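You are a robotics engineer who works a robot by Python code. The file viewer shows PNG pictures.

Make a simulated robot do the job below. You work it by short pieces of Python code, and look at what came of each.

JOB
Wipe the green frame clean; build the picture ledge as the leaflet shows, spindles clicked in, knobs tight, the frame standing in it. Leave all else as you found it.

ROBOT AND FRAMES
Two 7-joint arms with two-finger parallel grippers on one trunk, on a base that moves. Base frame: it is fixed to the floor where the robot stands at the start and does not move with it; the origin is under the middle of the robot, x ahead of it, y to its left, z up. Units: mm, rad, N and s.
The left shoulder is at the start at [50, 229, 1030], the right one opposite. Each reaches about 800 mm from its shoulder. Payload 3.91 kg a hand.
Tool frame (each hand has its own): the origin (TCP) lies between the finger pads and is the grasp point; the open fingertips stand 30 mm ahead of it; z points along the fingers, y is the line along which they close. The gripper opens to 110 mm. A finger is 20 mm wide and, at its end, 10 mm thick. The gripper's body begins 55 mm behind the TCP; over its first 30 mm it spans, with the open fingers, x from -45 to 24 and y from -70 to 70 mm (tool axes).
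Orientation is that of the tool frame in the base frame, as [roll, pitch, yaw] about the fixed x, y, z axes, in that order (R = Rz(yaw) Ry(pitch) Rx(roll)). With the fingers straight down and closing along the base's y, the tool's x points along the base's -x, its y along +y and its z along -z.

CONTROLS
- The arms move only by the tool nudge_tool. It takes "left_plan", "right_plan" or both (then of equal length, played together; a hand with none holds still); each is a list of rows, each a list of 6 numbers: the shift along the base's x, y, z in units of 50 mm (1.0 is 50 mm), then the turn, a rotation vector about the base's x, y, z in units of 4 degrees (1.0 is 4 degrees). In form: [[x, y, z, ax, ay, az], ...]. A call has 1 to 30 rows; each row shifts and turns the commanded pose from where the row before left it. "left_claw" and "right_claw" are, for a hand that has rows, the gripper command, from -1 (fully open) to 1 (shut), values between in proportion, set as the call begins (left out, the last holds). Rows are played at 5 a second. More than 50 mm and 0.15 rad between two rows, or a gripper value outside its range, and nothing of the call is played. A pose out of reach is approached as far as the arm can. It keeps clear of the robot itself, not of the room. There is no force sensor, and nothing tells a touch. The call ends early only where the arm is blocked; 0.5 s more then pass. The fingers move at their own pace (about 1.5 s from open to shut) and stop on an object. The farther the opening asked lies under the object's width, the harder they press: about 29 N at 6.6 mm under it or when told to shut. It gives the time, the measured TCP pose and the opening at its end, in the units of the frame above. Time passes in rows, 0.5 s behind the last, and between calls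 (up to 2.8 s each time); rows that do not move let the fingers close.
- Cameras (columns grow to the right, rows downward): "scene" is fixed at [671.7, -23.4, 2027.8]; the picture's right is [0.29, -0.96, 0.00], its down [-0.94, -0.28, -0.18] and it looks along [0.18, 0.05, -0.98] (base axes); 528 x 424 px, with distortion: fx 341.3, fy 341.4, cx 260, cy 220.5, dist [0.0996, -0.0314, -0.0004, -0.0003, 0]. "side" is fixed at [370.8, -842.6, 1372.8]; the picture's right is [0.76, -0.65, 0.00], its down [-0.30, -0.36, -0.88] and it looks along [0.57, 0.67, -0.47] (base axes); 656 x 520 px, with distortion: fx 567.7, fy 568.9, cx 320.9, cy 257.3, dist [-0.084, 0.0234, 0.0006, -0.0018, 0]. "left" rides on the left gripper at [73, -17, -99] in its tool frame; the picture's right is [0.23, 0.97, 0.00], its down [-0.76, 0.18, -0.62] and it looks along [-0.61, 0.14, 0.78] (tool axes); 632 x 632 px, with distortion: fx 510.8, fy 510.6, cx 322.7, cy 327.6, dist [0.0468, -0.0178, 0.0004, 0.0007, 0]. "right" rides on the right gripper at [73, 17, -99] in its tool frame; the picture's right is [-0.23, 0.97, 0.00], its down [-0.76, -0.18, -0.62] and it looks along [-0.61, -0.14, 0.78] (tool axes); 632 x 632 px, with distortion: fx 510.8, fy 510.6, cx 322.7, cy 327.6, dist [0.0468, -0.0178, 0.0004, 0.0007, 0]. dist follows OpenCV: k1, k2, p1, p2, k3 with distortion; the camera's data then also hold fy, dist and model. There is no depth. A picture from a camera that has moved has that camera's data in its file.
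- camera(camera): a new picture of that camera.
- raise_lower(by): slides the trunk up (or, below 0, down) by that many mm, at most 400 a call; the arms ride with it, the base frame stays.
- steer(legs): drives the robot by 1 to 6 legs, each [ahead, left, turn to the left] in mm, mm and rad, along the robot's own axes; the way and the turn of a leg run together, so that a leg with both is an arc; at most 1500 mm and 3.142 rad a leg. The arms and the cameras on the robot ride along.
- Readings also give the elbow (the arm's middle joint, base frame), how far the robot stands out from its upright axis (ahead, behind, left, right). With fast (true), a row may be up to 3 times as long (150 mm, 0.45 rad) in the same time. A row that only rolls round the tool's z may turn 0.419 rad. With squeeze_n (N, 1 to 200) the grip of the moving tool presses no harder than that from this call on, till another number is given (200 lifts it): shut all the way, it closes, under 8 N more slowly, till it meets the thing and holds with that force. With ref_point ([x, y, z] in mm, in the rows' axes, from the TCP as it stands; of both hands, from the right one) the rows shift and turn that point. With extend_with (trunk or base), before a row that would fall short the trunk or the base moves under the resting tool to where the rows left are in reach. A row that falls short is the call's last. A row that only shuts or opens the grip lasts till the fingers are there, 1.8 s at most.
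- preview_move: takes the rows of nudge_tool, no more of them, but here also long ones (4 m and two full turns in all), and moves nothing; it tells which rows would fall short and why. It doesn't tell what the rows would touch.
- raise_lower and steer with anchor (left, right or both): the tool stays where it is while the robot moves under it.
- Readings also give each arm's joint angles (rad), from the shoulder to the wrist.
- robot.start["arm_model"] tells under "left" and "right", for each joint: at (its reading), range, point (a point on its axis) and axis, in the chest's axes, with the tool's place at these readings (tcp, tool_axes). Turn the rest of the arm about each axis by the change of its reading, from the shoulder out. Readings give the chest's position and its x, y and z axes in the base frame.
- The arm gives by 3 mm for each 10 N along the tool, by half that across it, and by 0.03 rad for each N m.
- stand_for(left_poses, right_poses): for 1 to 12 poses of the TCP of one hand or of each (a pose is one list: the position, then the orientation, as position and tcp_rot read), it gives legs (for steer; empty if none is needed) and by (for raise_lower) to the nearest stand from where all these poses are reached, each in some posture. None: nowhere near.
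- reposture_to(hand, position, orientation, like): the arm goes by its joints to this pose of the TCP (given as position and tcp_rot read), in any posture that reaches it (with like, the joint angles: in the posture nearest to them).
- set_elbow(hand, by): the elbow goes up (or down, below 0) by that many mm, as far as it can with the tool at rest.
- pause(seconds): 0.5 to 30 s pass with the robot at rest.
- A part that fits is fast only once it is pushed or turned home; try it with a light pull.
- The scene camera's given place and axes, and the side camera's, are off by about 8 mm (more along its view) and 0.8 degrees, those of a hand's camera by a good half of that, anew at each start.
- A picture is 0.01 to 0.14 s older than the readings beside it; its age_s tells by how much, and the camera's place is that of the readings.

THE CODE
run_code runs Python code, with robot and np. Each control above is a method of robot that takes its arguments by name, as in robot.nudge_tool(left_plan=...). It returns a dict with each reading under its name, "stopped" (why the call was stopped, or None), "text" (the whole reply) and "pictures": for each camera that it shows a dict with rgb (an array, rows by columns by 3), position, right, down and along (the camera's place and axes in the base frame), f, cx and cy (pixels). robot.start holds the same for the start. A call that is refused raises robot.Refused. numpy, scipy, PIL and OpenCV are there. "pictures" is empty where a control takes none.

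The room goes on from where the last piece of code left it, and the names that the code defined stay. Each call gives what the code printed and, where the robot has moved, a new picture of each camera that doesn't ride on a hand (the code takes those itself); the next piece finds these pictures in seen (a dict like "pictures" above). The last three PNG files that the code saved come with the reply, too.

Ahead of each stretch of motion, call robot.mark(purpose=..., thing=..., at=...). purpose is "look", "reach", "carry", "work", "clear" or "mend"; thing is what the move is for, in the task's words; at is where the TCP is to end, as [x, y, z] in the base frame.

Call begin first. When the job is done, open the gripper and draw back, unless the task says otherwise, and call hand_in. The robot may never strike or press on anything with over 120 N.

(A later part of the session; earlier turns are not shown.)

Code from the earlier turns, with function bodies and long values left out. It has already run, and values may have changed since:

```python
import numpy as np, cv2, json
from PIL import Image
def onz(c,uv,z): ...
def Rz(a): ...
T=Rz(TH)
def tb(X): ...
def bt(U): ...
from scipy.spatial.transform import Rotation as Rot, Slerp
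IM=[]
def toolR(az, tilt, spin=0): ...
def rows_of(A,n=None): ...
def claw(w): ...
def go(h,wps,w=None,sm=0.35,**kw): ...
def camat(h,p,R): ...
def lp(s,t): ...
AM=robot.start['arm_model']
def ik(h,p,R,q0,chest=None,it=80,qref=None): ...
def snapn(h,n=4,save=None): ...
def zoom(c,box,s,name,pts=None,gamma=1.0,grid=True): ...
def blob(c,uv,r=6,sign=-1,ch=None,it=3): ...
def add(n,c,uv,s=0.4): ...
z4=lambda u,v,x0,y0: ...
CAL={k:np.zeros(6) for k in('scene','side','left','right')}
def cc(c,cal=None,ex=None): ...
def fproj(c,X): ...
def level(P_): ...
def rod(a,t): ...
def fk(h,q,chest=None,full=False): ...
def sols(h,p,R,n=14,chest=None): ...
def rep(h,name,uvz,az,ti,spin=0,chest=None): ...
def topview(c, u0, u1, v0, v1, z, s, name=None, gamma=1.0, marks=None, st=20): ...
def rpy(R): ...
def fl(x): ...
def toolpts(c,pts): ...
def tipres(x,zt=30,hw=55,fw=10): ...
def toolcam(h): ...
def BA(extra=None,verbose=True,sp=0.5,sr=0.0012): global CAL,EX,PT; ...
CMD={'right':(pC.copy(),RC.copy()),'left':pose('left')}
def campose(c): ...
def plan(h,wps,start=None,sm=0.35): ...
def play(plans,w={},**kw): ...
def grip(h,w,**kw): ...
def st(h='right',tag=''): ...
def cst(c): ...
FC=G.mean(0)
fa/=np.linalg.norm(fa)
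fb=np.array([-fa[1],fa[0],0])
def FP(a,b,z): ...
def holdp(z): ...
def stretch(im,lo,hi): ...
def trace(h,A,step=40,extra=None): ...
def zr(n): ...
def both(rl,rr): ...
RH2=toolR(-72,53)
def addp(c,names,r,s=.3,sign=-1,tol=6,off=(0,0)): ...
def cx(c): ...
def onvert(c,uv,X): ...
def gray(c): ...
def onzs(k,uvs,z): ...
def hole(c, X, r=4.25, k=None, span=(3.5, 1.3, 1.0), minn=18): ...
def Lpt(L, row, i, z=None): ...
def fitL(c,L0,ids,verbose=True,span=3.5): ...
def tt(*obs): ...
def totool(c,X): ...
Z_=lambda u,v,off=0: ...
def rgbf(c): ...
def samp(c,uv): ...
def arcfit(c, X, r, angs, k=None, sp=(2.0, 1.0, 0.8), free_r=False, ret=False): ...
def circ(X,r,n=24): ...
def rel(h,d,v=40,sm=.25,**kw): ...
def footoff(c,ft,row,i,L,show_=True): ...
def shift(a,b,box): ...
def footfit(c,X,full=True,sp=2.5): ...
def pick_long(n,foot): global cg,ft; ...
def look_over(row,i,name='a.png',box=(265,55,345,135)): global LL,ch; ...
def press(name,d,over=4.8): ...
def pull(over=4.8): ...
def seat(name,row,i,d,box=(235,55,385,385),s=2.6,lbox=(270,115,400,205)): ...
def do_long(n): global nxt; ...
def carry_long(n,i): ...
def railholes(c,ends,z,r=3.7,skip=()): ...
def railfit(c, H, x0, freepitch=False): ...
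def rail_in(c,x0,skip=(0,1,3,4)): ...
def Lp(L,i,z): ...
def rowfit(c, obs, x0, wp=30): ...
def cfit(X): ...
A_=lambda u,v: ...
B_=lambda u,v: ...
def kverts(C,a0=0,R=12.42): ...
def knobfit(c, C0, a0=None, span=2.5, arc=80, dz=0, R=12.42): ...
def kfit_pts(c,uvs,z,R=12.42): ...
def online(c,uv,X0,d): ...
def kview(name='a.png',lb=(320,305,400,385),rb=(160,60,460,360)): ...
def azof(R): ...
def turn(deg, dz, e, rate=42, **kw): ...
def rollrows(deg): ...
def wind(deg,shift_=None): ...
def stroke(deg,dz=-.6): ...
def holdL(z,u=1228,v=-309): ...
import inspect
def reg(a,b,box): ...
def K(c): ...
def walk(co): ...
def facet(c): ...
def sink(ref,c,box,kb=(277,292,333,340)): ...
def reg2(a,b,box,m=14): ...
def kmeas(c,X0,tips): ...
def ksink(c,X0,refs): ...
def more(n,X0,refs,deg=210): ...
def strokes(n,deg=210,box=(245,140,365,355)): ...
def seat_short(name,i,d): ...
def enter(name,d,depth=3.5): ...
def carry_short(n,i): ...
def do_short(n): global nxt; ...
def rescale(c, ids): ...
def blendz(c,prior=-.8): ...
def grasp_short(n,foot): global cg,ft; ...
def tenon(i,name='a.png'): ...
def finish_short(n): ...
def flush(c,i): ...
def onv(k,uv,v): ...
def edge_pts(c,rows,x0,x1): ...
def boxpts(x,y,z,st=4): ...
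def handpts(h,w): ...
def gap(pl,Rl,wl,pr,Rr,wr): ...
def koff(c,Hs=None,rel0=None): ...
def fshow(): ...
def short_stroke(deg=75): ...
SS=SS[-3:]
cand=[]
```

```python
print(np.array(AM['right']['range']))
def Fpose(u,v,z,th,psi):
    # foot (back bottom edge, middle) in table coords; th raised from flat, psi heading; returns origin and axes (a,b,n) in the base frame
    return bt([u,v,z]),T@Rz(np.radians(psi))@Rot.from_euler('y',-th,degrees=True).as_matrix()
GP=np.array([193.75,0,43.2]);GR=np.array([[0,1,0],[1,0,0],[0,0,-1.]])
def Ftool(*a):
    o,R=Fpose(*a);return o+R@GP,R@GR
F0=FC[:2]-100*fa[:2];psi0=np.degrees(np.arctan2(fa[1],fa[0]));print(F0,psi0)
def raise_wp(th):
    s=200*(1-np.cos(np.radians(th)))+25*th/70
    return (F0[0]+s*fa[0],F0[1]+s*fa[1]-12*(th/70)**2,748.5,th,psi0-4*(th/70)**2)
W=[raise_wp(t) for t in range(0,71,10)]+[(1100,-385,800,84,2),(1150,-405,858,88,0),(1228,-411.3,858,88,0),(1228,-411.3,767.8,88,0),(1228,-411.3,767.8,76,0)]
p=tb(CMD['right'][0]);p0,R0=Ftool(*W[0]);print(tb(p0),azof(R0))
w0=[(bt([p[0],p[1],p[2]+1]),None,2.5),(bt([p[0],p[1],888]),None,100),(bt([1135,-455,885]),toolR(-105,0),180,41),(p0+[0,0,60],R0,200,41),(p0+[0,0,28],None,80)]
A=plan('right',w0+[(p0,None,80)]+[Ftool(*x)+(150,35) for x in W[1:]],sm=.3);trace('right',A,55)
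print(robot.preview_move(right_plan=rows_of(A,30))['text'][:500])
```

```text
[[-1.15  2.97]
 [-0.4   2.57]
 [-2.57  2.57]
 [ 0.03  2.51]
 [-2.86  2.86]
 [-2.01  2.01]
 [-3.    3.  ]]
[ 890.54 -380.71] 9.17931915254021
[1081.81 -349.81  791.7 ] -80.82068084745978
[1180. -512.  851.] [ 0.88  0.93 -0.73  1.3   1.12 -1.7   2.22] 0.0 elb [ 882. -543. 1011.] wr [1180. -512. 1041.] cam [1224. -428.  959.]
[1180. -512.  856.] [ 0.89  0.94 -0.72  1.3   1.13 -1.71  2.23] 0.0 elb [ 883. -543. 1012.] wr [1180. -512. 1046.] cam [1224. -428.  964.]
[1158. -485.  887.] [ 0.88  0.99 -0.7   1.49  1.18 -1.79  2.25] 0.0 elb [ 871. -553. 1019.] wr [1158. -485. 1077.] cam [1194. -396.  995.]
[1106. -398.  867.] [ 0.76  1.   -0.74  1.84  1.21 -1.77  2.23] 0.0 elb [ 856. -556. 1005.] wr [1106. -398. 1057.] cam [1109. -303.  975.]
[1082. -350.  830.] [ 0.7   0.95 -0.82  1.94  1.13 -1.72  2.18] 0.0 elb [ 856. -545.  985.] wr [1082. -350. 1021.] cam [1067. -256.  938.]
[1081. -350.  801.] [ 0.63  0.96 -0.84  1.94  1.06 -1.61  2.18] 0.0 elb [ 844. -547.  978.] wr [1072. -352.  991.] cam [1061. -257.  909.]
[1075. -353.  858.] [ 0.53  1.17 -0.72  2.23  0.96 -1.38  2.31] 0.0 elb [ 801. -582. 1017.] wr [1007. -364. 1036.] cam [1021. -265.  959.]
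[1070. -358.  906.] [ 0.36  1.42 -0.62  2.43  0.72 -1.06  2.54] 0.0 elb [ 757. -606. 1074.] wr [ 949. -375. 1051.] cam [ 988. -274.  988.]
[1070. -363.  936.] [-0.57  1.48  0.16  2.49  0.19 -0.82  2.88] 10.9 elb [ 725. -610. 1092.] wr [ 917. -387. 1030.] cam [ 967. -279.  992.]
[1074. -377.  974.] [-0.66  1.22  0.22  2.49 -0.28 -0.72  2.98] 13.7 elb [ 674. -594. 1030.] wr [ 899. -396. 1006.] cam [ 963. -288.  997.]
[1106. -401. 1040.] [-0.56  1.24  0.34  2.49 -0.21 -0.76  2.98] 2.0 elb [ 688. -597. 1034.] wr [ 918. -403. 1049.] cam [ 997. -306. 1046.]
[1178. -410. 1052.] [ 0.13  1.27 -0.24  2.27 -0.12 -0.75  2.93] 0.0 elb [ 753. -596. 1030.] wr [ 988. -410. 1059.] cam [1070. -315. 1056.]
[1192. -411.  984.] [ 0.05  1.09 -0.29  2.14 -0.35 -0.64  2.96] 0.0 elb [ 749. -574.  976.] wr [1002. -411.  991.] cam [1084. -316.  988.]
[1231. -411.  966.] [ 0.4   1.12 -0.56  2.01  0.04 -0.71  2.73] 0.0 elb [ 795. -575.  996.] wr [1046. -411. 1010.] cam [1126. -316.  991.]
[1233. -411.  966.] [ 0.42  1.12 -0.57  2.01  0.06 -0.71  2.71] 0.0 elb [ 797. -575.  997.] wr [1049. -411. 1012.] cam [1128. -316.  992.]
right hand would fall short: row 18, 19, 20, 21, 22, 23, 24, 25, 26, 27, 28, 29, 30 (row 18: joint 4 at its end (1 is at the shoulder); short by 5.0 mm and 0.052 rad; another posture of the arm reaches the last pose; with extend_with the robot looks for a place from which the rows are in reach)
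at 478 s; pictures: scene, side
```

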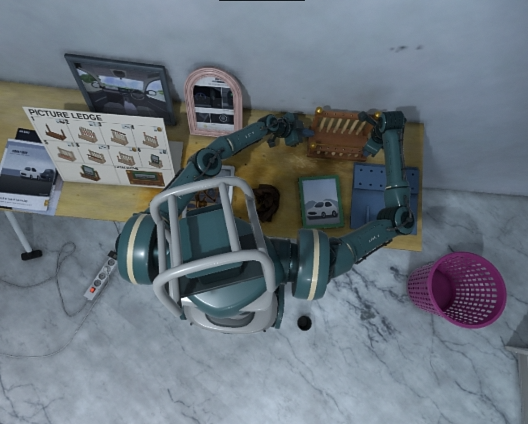

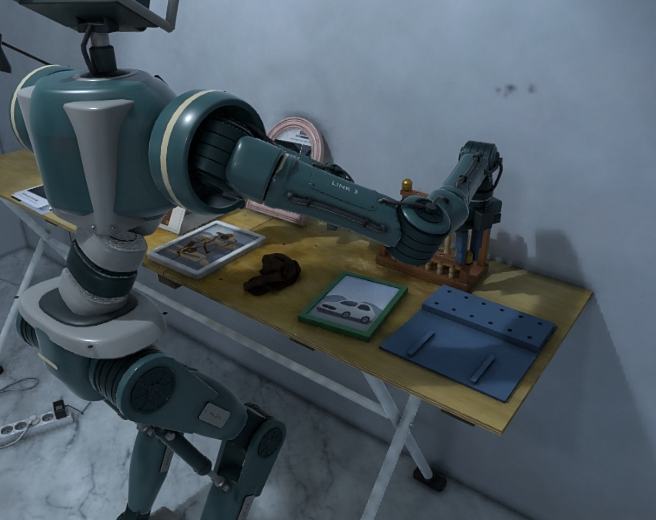

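```python
GR=np.array([[0,-1,0],[-1,0,0],[0,0,-1.]])
def raise_wp(th):
    x=th/70;s=200*(1-np.cos(np.radians(th)))+78*(1-(1-x)**1.5)*min(1,th/12)
    return (F0[0]+s,F0[1]-6*x,748.5,th,psi0*(1-.8*x))
W=[raise_wp(t) for t in range(0,71,7)]+[(1112,-394,790,76,1),(1135,-405,858,80,-.3),(1227,-411.3,858,80,-.3),(1227,-411.3,767.8,80,-.3),(1227,-411.3,767.8,75,-.3)]
p0,R0=Ftool(*W[0]);print(tb(p0),azof(R0))
for x in W:
    o,R=Fpose(*x);print(np.round(x,1),'top corners',tb(o+R@[200,75,0]).round(),tb(o+R@[200,-75,0]).round(),'foot corners v',tb(o+R@[0,75,0])[1].round(),tb(o+R@[0,-75,0])[1].round())
w0=[(bt([p[0],p[1],p[2]+1]),None,2.5),(bt([p[0],p[1],888]),None,100),(bt([1140,-480,895]),toolR(-65,0),180,42),(bt([1100,-400,880]),toolR(45,0),180,42),(p0+[0,0,48],R0,200,42),(p0+[0,0,26],None,60)]
A=plan('right',w0+[(p0,None,80)]+[Ftool(*x)+(150,35) for x in W[1:]],sm=.3);trace('right',A,70)
print(robot.preview_move(right_plan=rows_of(A,30))['text'][:500])
```

```text
[1081.81 -349.81  791.7 ] 99.17931915254022
[ 890.5 -380.7  748.5    0.     9.2] top corners [1076. -275.  748.] [1100. -423.  748.] foot corners v -307.0 -455.0
[ 898.7 -381.3  748.5    7.     8.4] top corners [1084. -278.  773.] [1106. -426.  773.] foot corners v -307.0 -455.0
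[ 918.7 -381.9  748.5   14.     7.7] top corners [1101. -282.  797.] [1121. -430.  797.] foot corners v -308.0 -456.0
[ 936.1 -382.5  748.5   21.     7. ] top corners [1112. -285.  820.] [1131. -434.  820.] foot corners v -308.0 -457.0
[ 955.7 -383.1  748.5   28.     6.2] top corners [1123. -289.  842.] [1139. -438.  842.] foot corners v -309.0 -458.0
[ 977.1 -383.7  748.5   35.     5.5] top corners [1133. -293.  863.] [1147. -443.  863.] foot corners v -309.0 -458.0
[1000.2 -384.3  748.5   42.     4.8] top corners [1142. -297.  882.] [1155. -447.  882.] foot corners v -310.0 -459.0
[1024.5 -384.9  748.5   49.     4. ] top corners [1150. -301.  899.] [1161. -450.  899.] foot corners v -310.0 -460.0
[1049.7 -385.5  748.5   56.     3.3] top corners [1157. -304.  914.] [1166. -454.  914.] foot corners v -311.0 -460.0
[1075.3 -386.1  748.5   63.     2.6] top corners [1163. -307.  927.] [1169. -457.  927.] foot corners v -311.0 -461.0
[1100.1 -386.7  748.5   70.     1.8] top corners [1166. -310.  936.] [1171. -459.  936.] foot corners v -312.0 -462.0
[1112 -394  790   76    1] top corners [1159. -318.  984.] [1162. -468.  984.] foot corners v -319.0 -469.0
[1135.  -405.   858.    80.    -0.3] top corners [1170. -330. 1055.] [1169. -480. 1055.] foot corners v -330.0 -480.0
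[1227.  -411.3  858.    80.    -0.3] top corners [1262. -336. 1055.] [1261. -486. 1055.] foot corners v -336.0 -486.0
[1227.  -411.3  767.8   80.    -0.3] top corners [1262. -336.  965.] [1261. -486.  965.] foot corners v -336.0 -486.0
[1227.  -411.3  767.8   75.    -0.3] top corners [1279. -337.  961.] [1278. -487.  961.] foot corners v -336.0 -486.0
[1180. -512.  851.] [ 0.88  0.93 -0.73  1.3   1.12 -1.7   2.22] 0.0 elb [ 882. -543. 1011.] wr [1180. -512. 1041.] cam [1224. -428.  959.]
[1180. -512.  868.] [ 0.91  0.94 -0.72  1.31  1.13 -1.74  2.23] 0.0 elb [ 884. -544. 1016.] wr [1180. -512. 1058.] cam [1224. -428.  976.]
[1164. -499.  891.] [ 0.92  1.   -0.73  1.43  1.19 -1.78  1.95] 0.0 elb [ 874. -554. 1026.] wr [1164. -499. 1081.] cam [1176. -405.  999.]
[1142. -482.  894.] [ 0.89  1.06 -0.75  1.57  1.25 -1.77  1.54] 0.0 elb [ 858. -565. 1032.] wr [1142. -482. 1084.] cam [1107. -394. 1002.]
[1130. -461.  891.] [ 0.89  1.08 -0.79  1.66  1.28 -1.75  1.11] 0.0 elb [ 854. -568. 1034.] wr [1130. -461. 1081.] cam [1056. -401.  999.]
[1120. -440.  887.] [ 0.89  1.09 -0.83  1.74  1.3  -1.73  0.68] 0.0 elb [ 852. -569. 1035.] wr [1120. -440. 1077.] cam [1026. -424.  995.]
[1109. -418.  883.] [ 0.89  1.09 -0.87  1.82  1.3  -1.72  0.25] 0.0 elb [ 852. -569. 1035.] wr [1109. -418. 1073.] cam [1020. -451.  991.]
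[1099. -396.  877.] [ 0.9   1.08 -0.91  1.88  1.3  -1.7  -0.18] 0.0 elb [ 854. -568. 1033.] wr [1099. -396. 1067.] cam [1037. -468.  985.]
[1089. -369.  855.] [ 0.89  1.05 -0.98  1.93  1.26 -1.66 -0.61] 0.0 elb [ 859. -562. 1025.] wr [1089. -369. 1045.] cam [1070. -462.  963.]
[1082. -350.  827.] [ 0.86  1.02 -1.05  1.94  1.21 -1.6  -0.91] 0.0 elb [ 863. -556. 1015.] wr [1082. -350. 1017.] cam [1097. -444.  935.]
[1085. -354.  815.] [ 0.8   1.07 -1.04  2.    1.11 -1.46 -0.88] 0.0 elb [ 845. -566. 1016.] wr [1062. -357. 1004.] cam [1086. -450.  923.]
[1107. -368.  884.] [ 0.75  1.28 -0.94  2.22  0.91 -1.19 -0.74] 0.0 elb [ 802. -594. 1054.] wr [1011. -378. 1047.] cam [1063. -468.  977.]
[1121. -380.  930.] [ 0.62  1.44 -0.9   2.35  0.44 -0.9  -0.39] 0.0 elb [ 764. -607. 1085.] wr [ 968. -390. 1042.] cam [1040. -481.  994.]
[1120. -392.  976.] [ 0.5   1.55 -0.91  2.42 -0.18 -0.85  0.1 ] 0.0 elb [ 743. -611. 1109.] wr [ 937. -396. 1028.] cam [1018. -489. 1006.]
[1148. -406. 1056.] [ 0.64  1.56 -0.78  2.39  0.05 -0.83 -0.04] 0.0 elb [ 743. -611. 1118.] wr [ 961. -405. 1089.] cam [1041. -501. 1075.]
[1218. -411. 1023.] [ 0.64  1.28 -0.76  2.12  0.05 -0.76 -0.24] 0.0 elb [ 794. -595. 1051.] wr [1031. -410. 1056.] cam [1111. -506. 1042.]
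[1235. -411.  966.] [ 0.62  1.2  -0.82  2.    0.04 -0.72 -0.28] 0.0 elb [ 807. -584. 1028.] wr [1052. -410. 1015.] cam [1131. -506.  994.]
every row is in reach
at 478 s; pictures: scene, side
```

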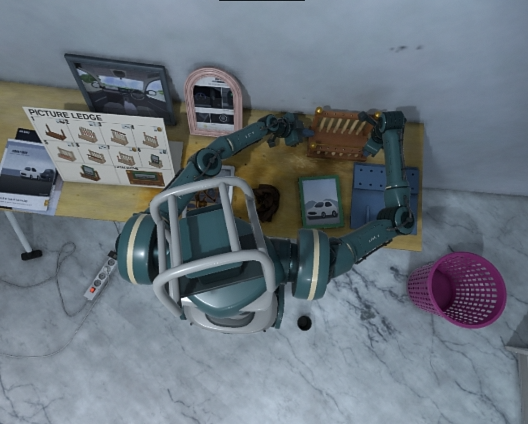

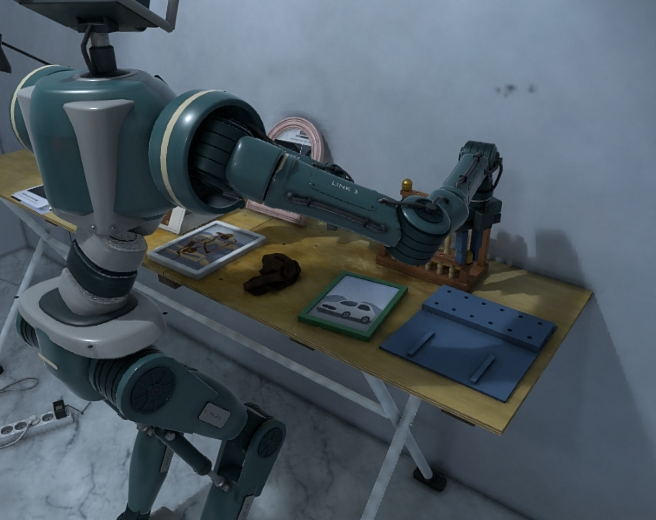

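```python
pl=tb(CMD['left'][0])
wl=[(bt([pl[0],pl[1],pl[2]+16]),None,40),(bt([1183,-195,860]),RH2,90)]
rr=zr(1)+rows_of(plan('right',w0,sm=.3));rl=zr(1)+rows_of(plan('left',wl,sm=.3));print(len(rr),len(rl))
robot.mark(purpose='reach',thing='green frame (top rim)',at=fl(p0))
play({'right':rr,'left':rl},{'right':31});st();st('left')
f0=blendz(snapn('right',5,'b.png'));cst(f0);lf0=snapn('left',3,'c.png')
k=cc(f0);pts=np.array([FP(a,b,762.5) for a in (100,87.5) for b in (-62,-40,-20,0,20,40,62)])
zoom(f0,(170,0,430,330),2.8,'a.png',pts=fproj(k,pts),gamma=.8)
```

```text
34 12
 t 486.8 right cmd [1081.81 -349.81  817.7 ] read-cmd [ 1.1   1.42 -0.4 ] rot [-3.9 -1.2  2. ] w 30.9 q [ 0.83  1.01 -1.04  1.93  1.18 -1.59 -0.92] chest z 1124.0
 t 486.8 left cmd [1183. -195.  860.] read-cmd [ 0.64 -0.16  1.4 ] rot [-3.1  3.2 -0.8] w 0.0 q [ 1.69  0.1  -2.25  1.44 -0.07  0.04  1.86] chest z 1124.0
   view 227 cam-cmd [ 0.45  0.69 -0.69] rot [-1.2 -2.4  3.3]
at 487 s; pictures: scene, side, b.png, c.png, a.png
```

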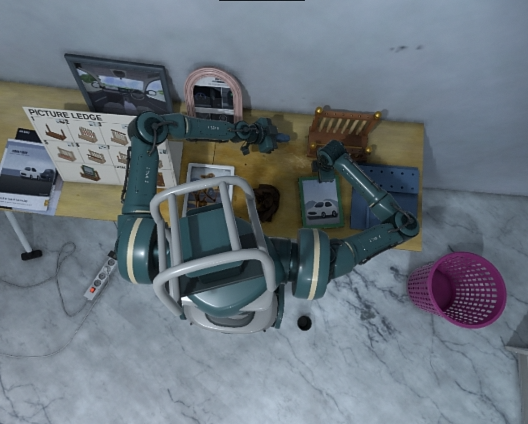

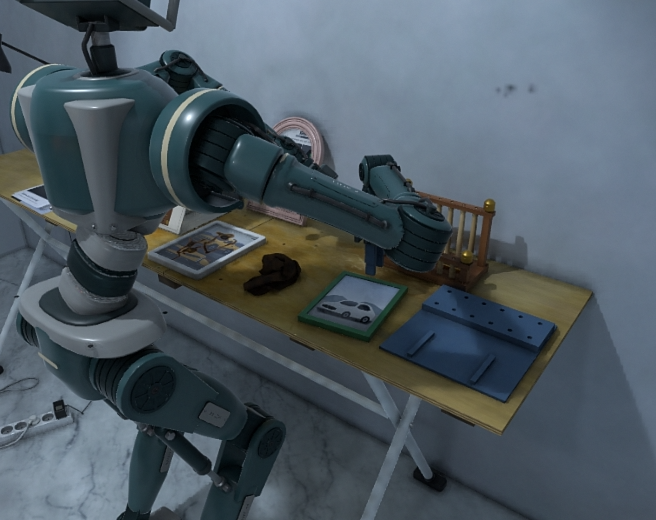

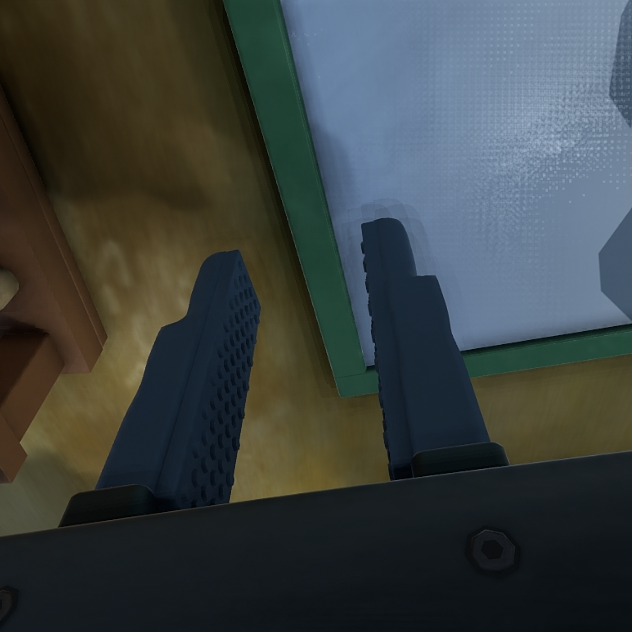

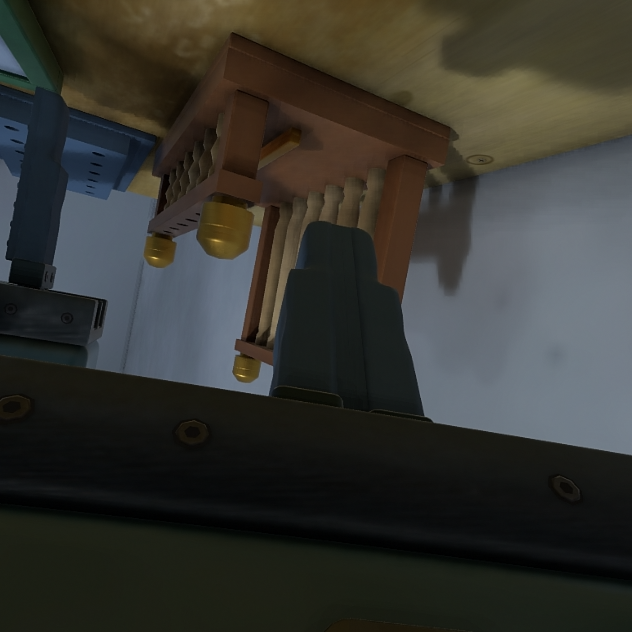

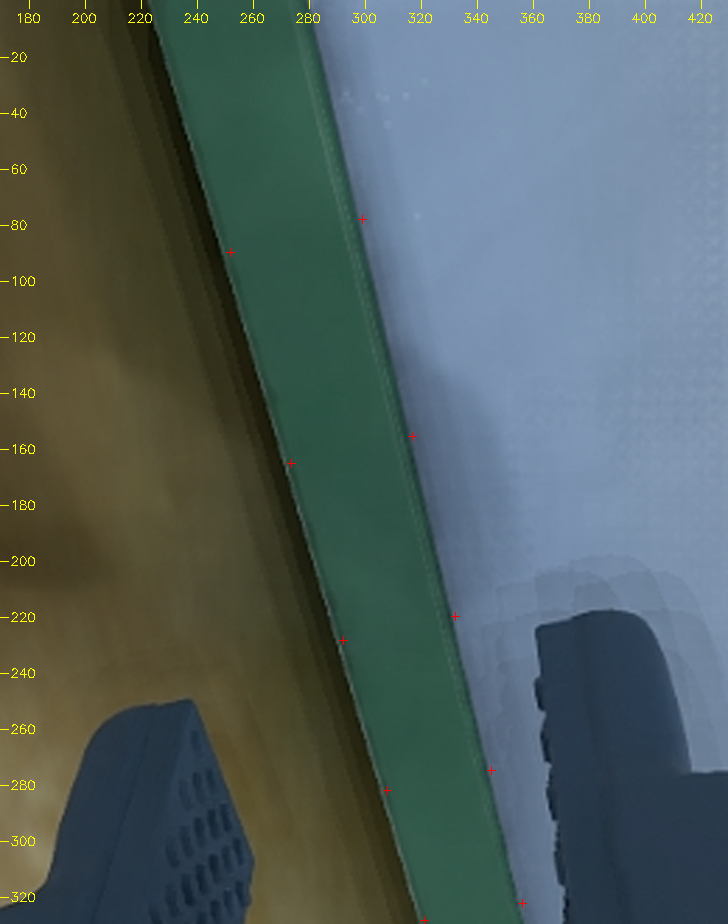

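```python
zoom(f0,(280,0,632,360),3,'a.png',gamma=1.2)
Image.fromarray(np.hstack([zoom(IM[j],b,3,None,gamma=1.2) for j,b in ((198,(0,240,300,530)),(218,(330,220,630,510)))])).save('b.png')
s=snapn('side',6);zoom(s,(290,262,420,350),8,'c.png')
```

```text
at 487 s; pictures: a.png, b.png, c.png
```

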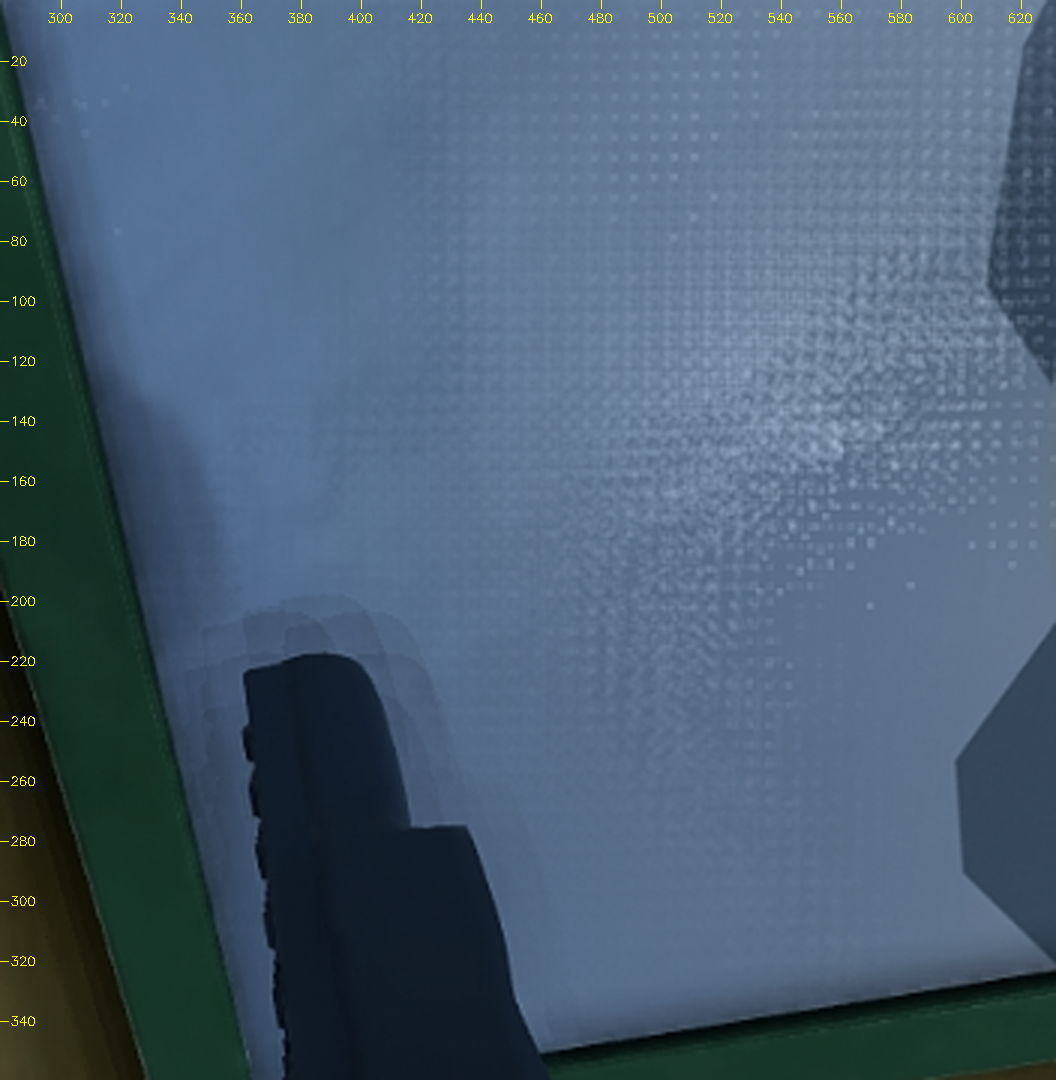

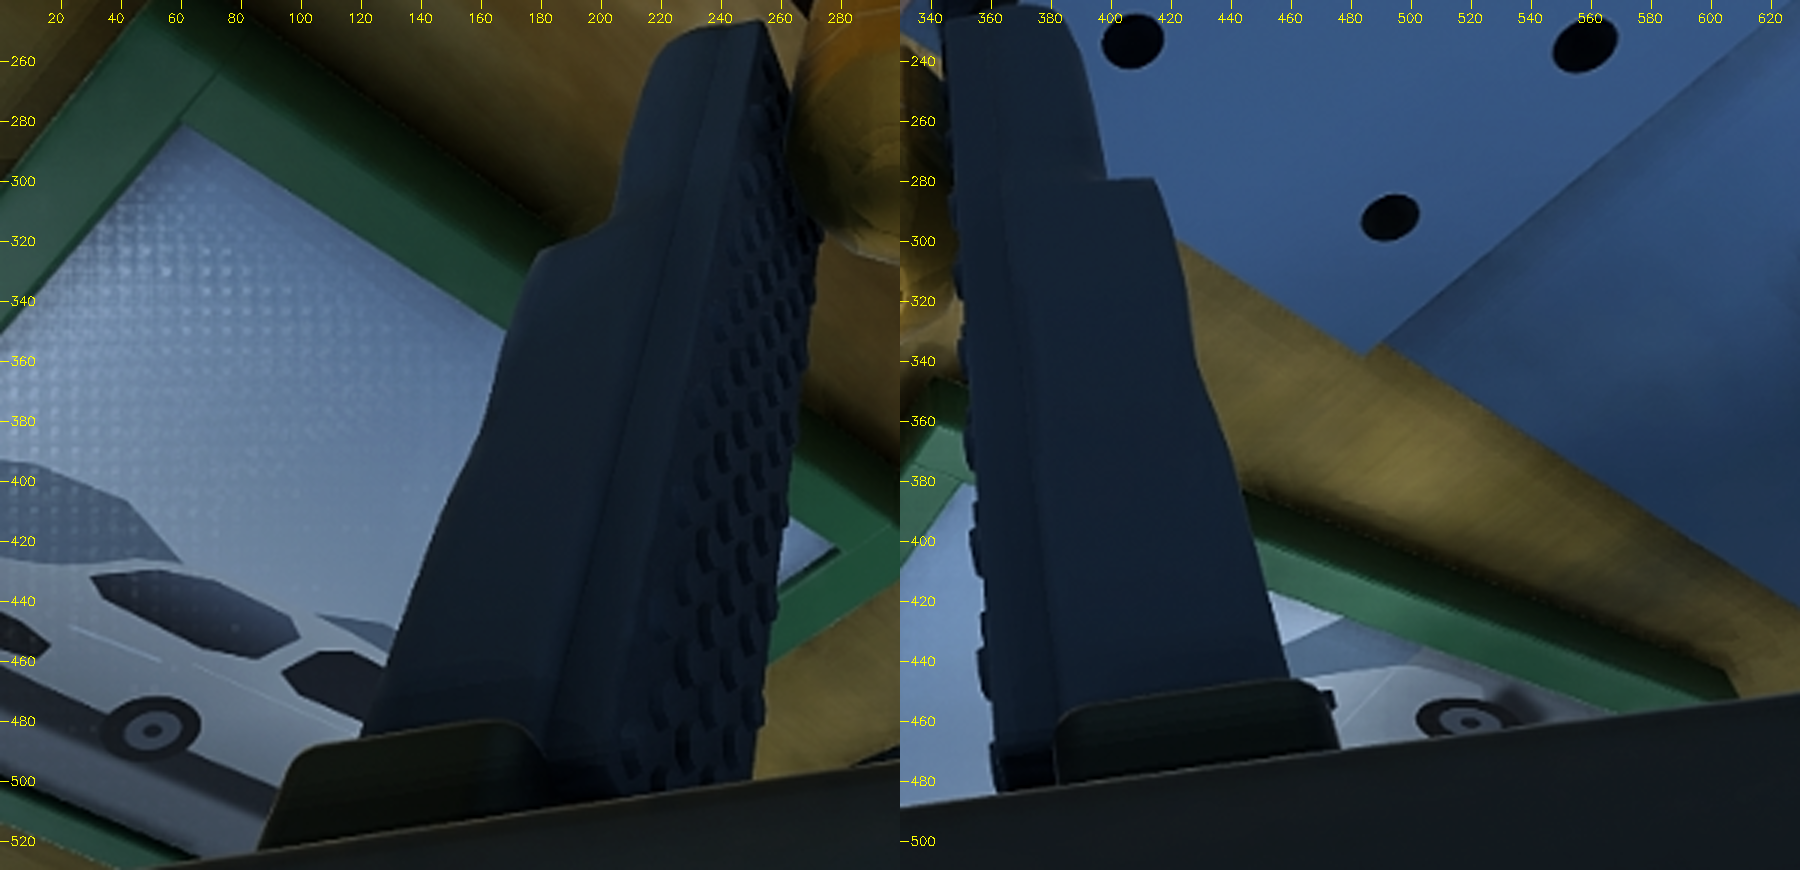

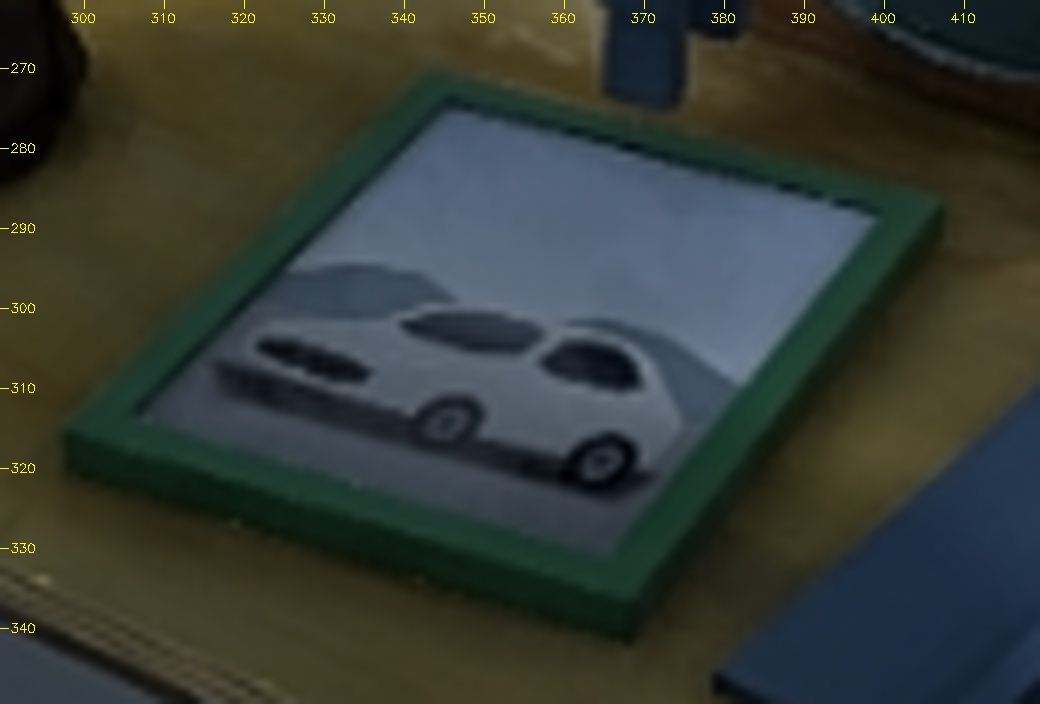

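```python
def rect(c,z=759.6,s=2.2):
    a=np.arange(100,-100,-1/s);b=np.arange(75,-75,-1/s);A_,B_=np.meshgrid(a,b,indexing='ij')
    X=FC[None]+A_.reshape(-1,1)*fa+B_.reshape(-1,1)*fb;X[:,2]=z;k=cc(c) if c.get('cam') in CAL else c;Xb=bt(X);uv=fproj(k,Xb).astype(np.float32);uv[(Xb-k['position'])@k['along']<10]=-50
    return cv2.remap(c['rgb'],uv[:,0].reshape(A_.shape),uv[:,1].reshape(A_.shape),cv2.INTER_LINEAR)
best=[]
for c in IM:
    if c.get('cam')=='right' and 'tcp' in c:
        k=cc(c);X=np.array([FP(a,b,760) for a in(-70,-35,0,35,70) for b in(-50,0,50)]);uv=fproj(k,X);ok=((X-k['position'])@k['along']>30)&(uv>0).all(1)&(uv[:,0]<632)&(uv[:,1]<470)
        if ok.sum()>=8: best.append((c['id'],int(ok.sum())))
print(best)
ids=[b[0] for b in best if b[0]<30][:7]+[198,227]
def tint(im):
    f=cv2.GaussianBlur(im.astype(np.float32),(0,0),1.2);t=(f[...,0]-f[...,2])/(f.sum(2)+30)*3
    return cv2.applyColorMap(np.clip((t+.5)*255/.8,0,255).astype(np.uint8),cv2.COLORMAP_JET)[...,::-1]
R_=[rect(IM[j],s=1.4) for j in ids]
Image.fromarray(np.vstack([np.hstack(R_),np.hstack([tint(x) for x in R_])])).save('a.png');print(ids)
```

```text
[(1, 15), (3, 15), (11, 15), (13, 10), (17, 14), (25, 13), (198, 8)]
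[1, 3, 11, 13, 17, 25, 198, 227]
at 487 s; pictures: a.png
```

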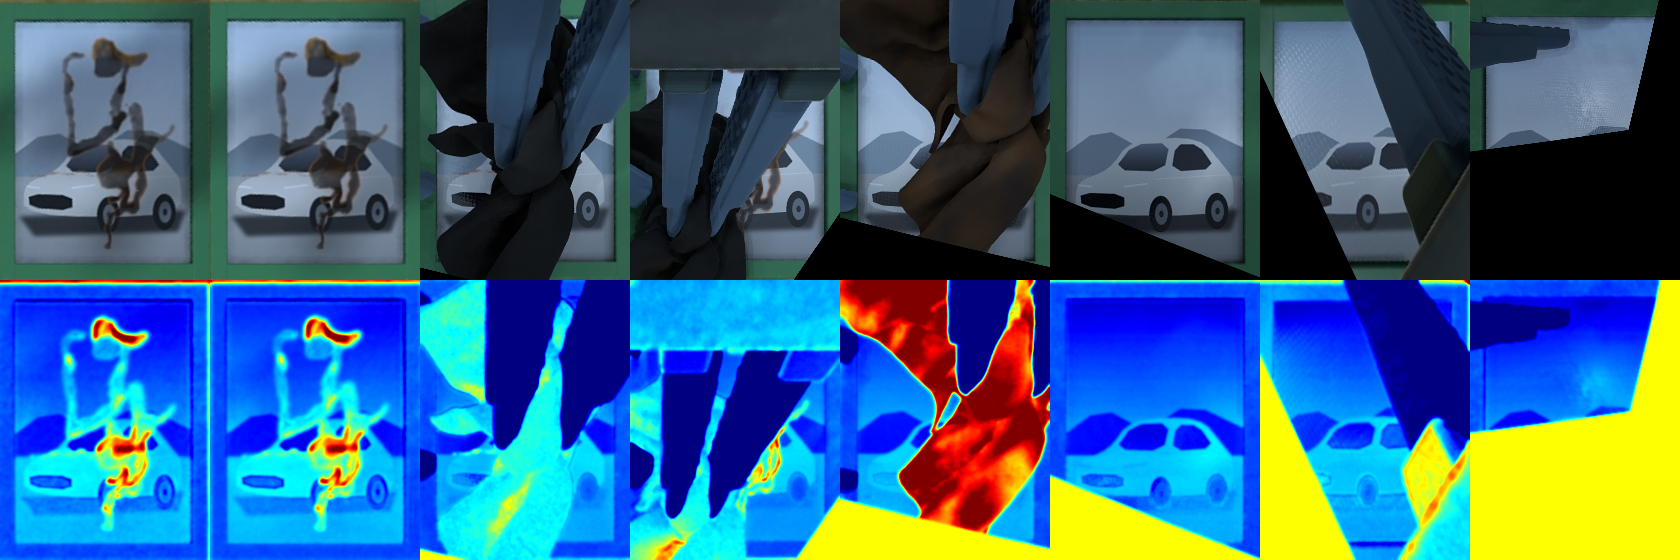

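```python
k=cc(f0);Xc=tb(onz(k,(341,396.5),762))-FC;print('top-left corner a,b',Xc@fa,Xc@fb)
for uv in ((224,2),(290.5,229),(321,330)): X=tb(onz(k,uv,761.5))-FC;print('outer edge a,b',round(X@fa,2),round(X@fb,1))
for uv in ((282,2),(332,220),(357,326)): X=tb(onz(k,uv,759.6))-FC;print('inner foot a,b',round(X@fa,2),round(X@fb,1))
g=p0+[0,0,791.0-p0[2]]
go('right',[(g+[0,0,6],None,45),(g,None,12)],w=22,sm=.2);st()
f1=snapn('right',5,'b.png');cst(f1);zoom(f1,(230,160,400,330),6,'a.png',gamma=.7)
l=snapn('left',3);zoom(l,(0,20,120,160),7,'c.png',gamma=.6)
```

```text
top-left corner a,b 100.16803212624124 75.73452221652104
outer edge a,b 100.68 -59.2
outer edge a,b 100.73 0.7
outer edge a,b 100.46 41.5
inner foot a,b 87.6 -56.1
inner foot a,b 87.8 1.5
inner foot a,b 87.77 44.1
 t 488.2 right cmd [1081.81 -349.81  791.  ] read-cmd [ 1.23  1.08 -0.4 ] rot [-2.5 -3.   2. ] w 22.2 q [ 0.79  0.99 -1.06  1.89  1.14 -1.53 -0.93] chest z 1124.0
   view 230 cam-cmd [1.3  0.08 0.33] rot [-0.1 -6.   2.9]
at 488 s; pictures: scene, side, b.png, a.png, c.png
```

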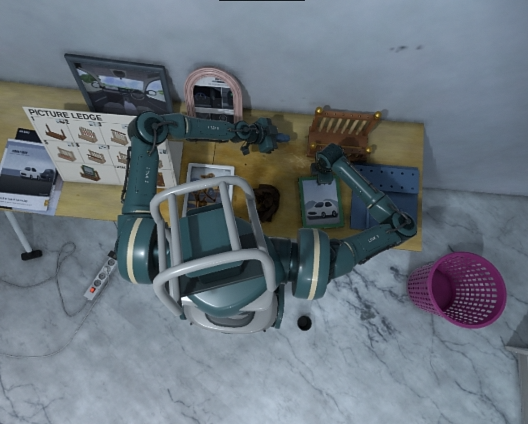

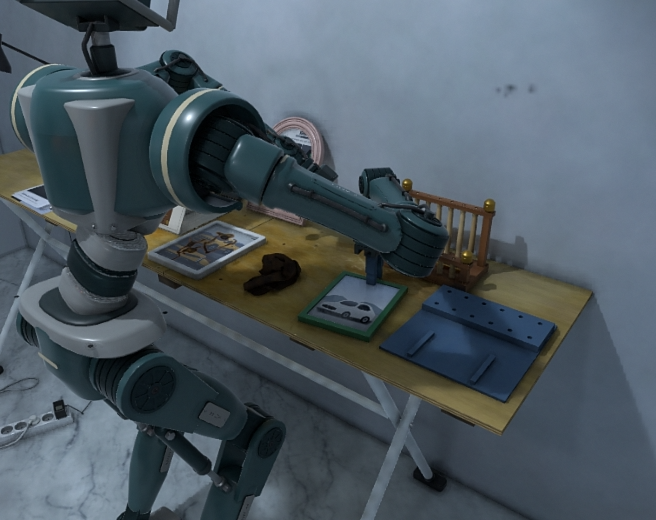

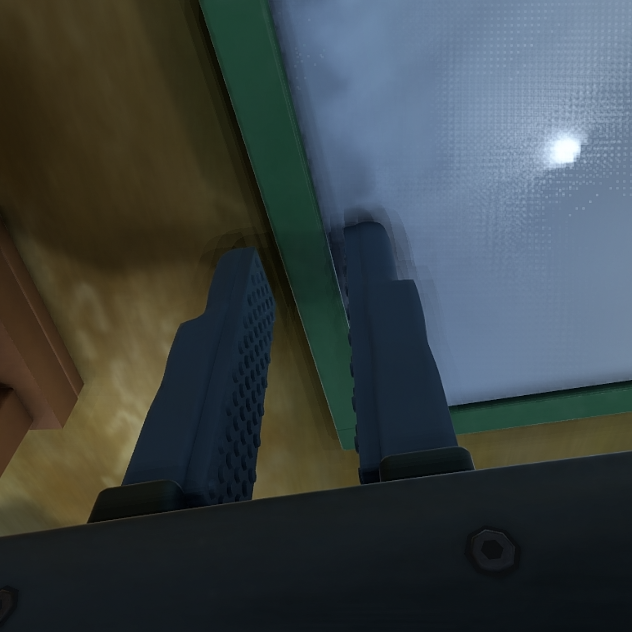

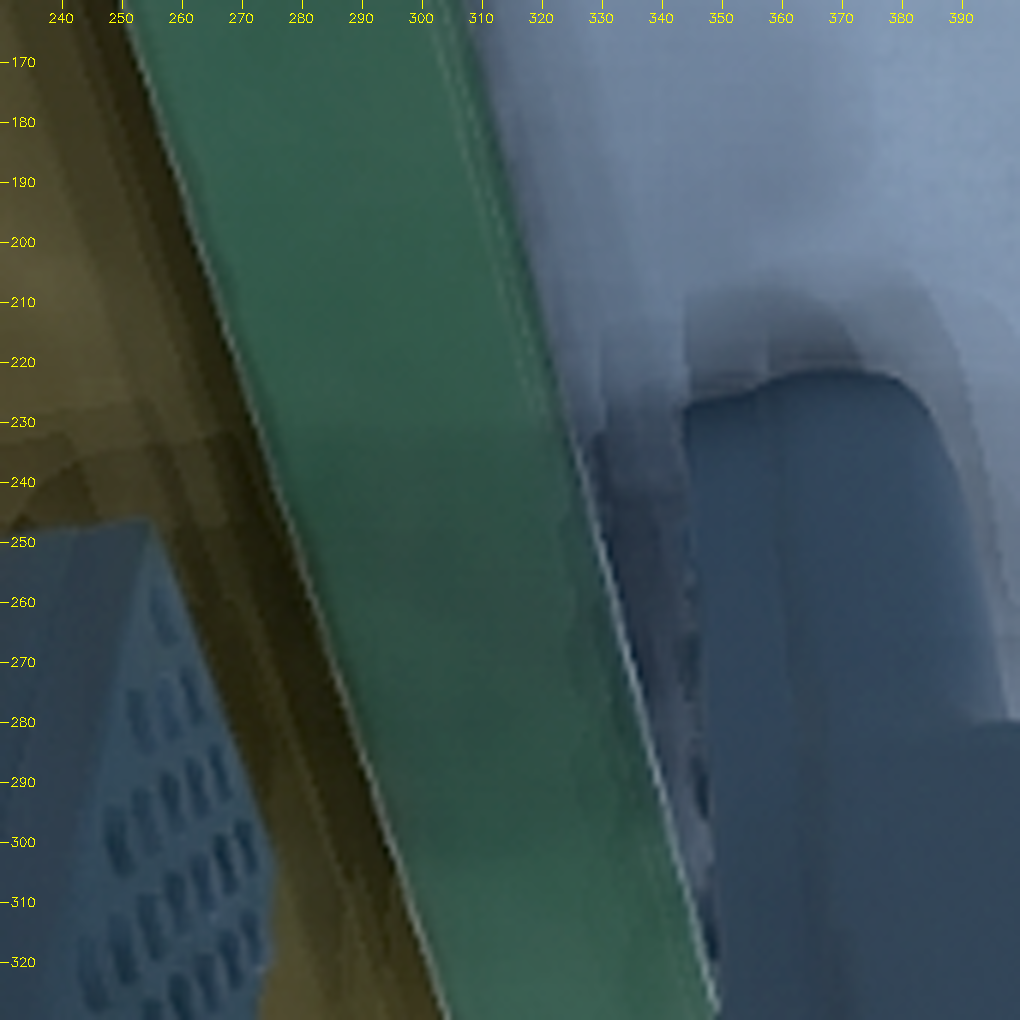

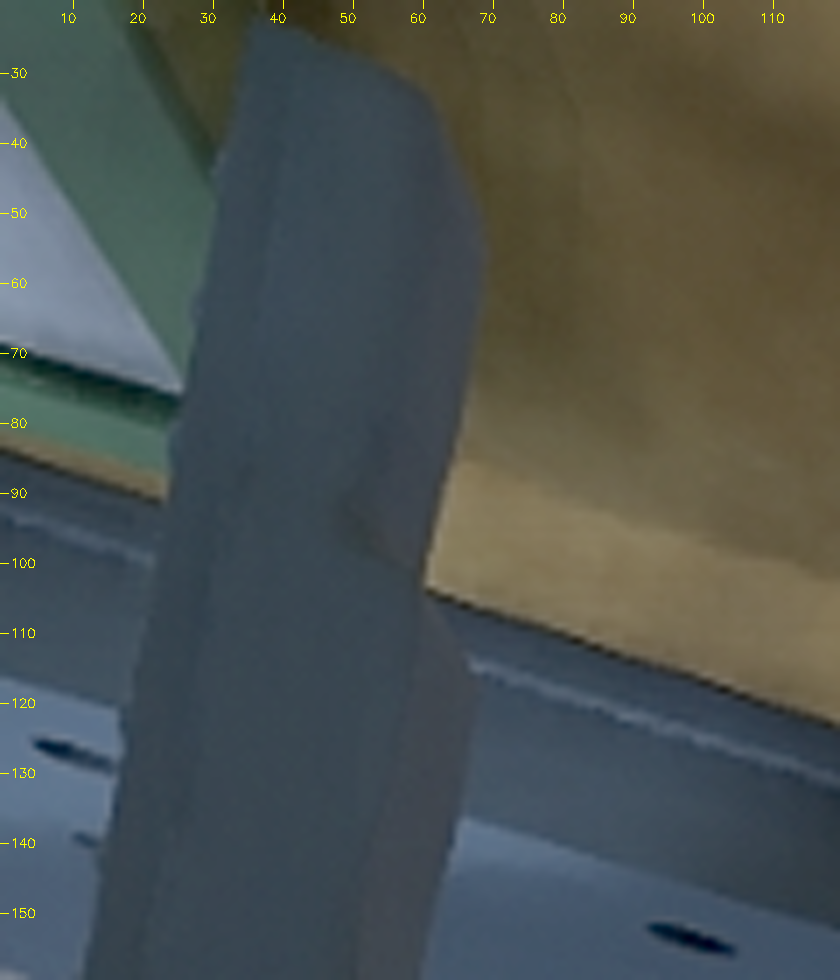

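```python
play({'right':[[0,0,-1.0/50,0,0,0]]+zr(3)},{'right':0});st()
f2=snapn('right',5,'b.png');cst(f2);zoom(f2,(230,160,400,330),6,'a.png',gamma=.7)
l=snapn('left',3);zoom(l,(0,0,120,140),7,'c.png',gamma=.6)
```

```text
t 489.1 right cmd [1081.81 -349.81  790.  ] read-cmd [ 0.83 -0.36  0.6 ] rot [-2.5 -3.  -0. ] w 12.6 q [ 0.79  0.99 -1.06  1.89  1.14 -1.53 -0.93] chest z 1124.0
   view 232 cam-cmd [ 1.97 -0.73  0.8 ] rot [-1.6 -3.8  0.2]
at 489 s; pictures: scene, side, b.png, a.png, c.png
```

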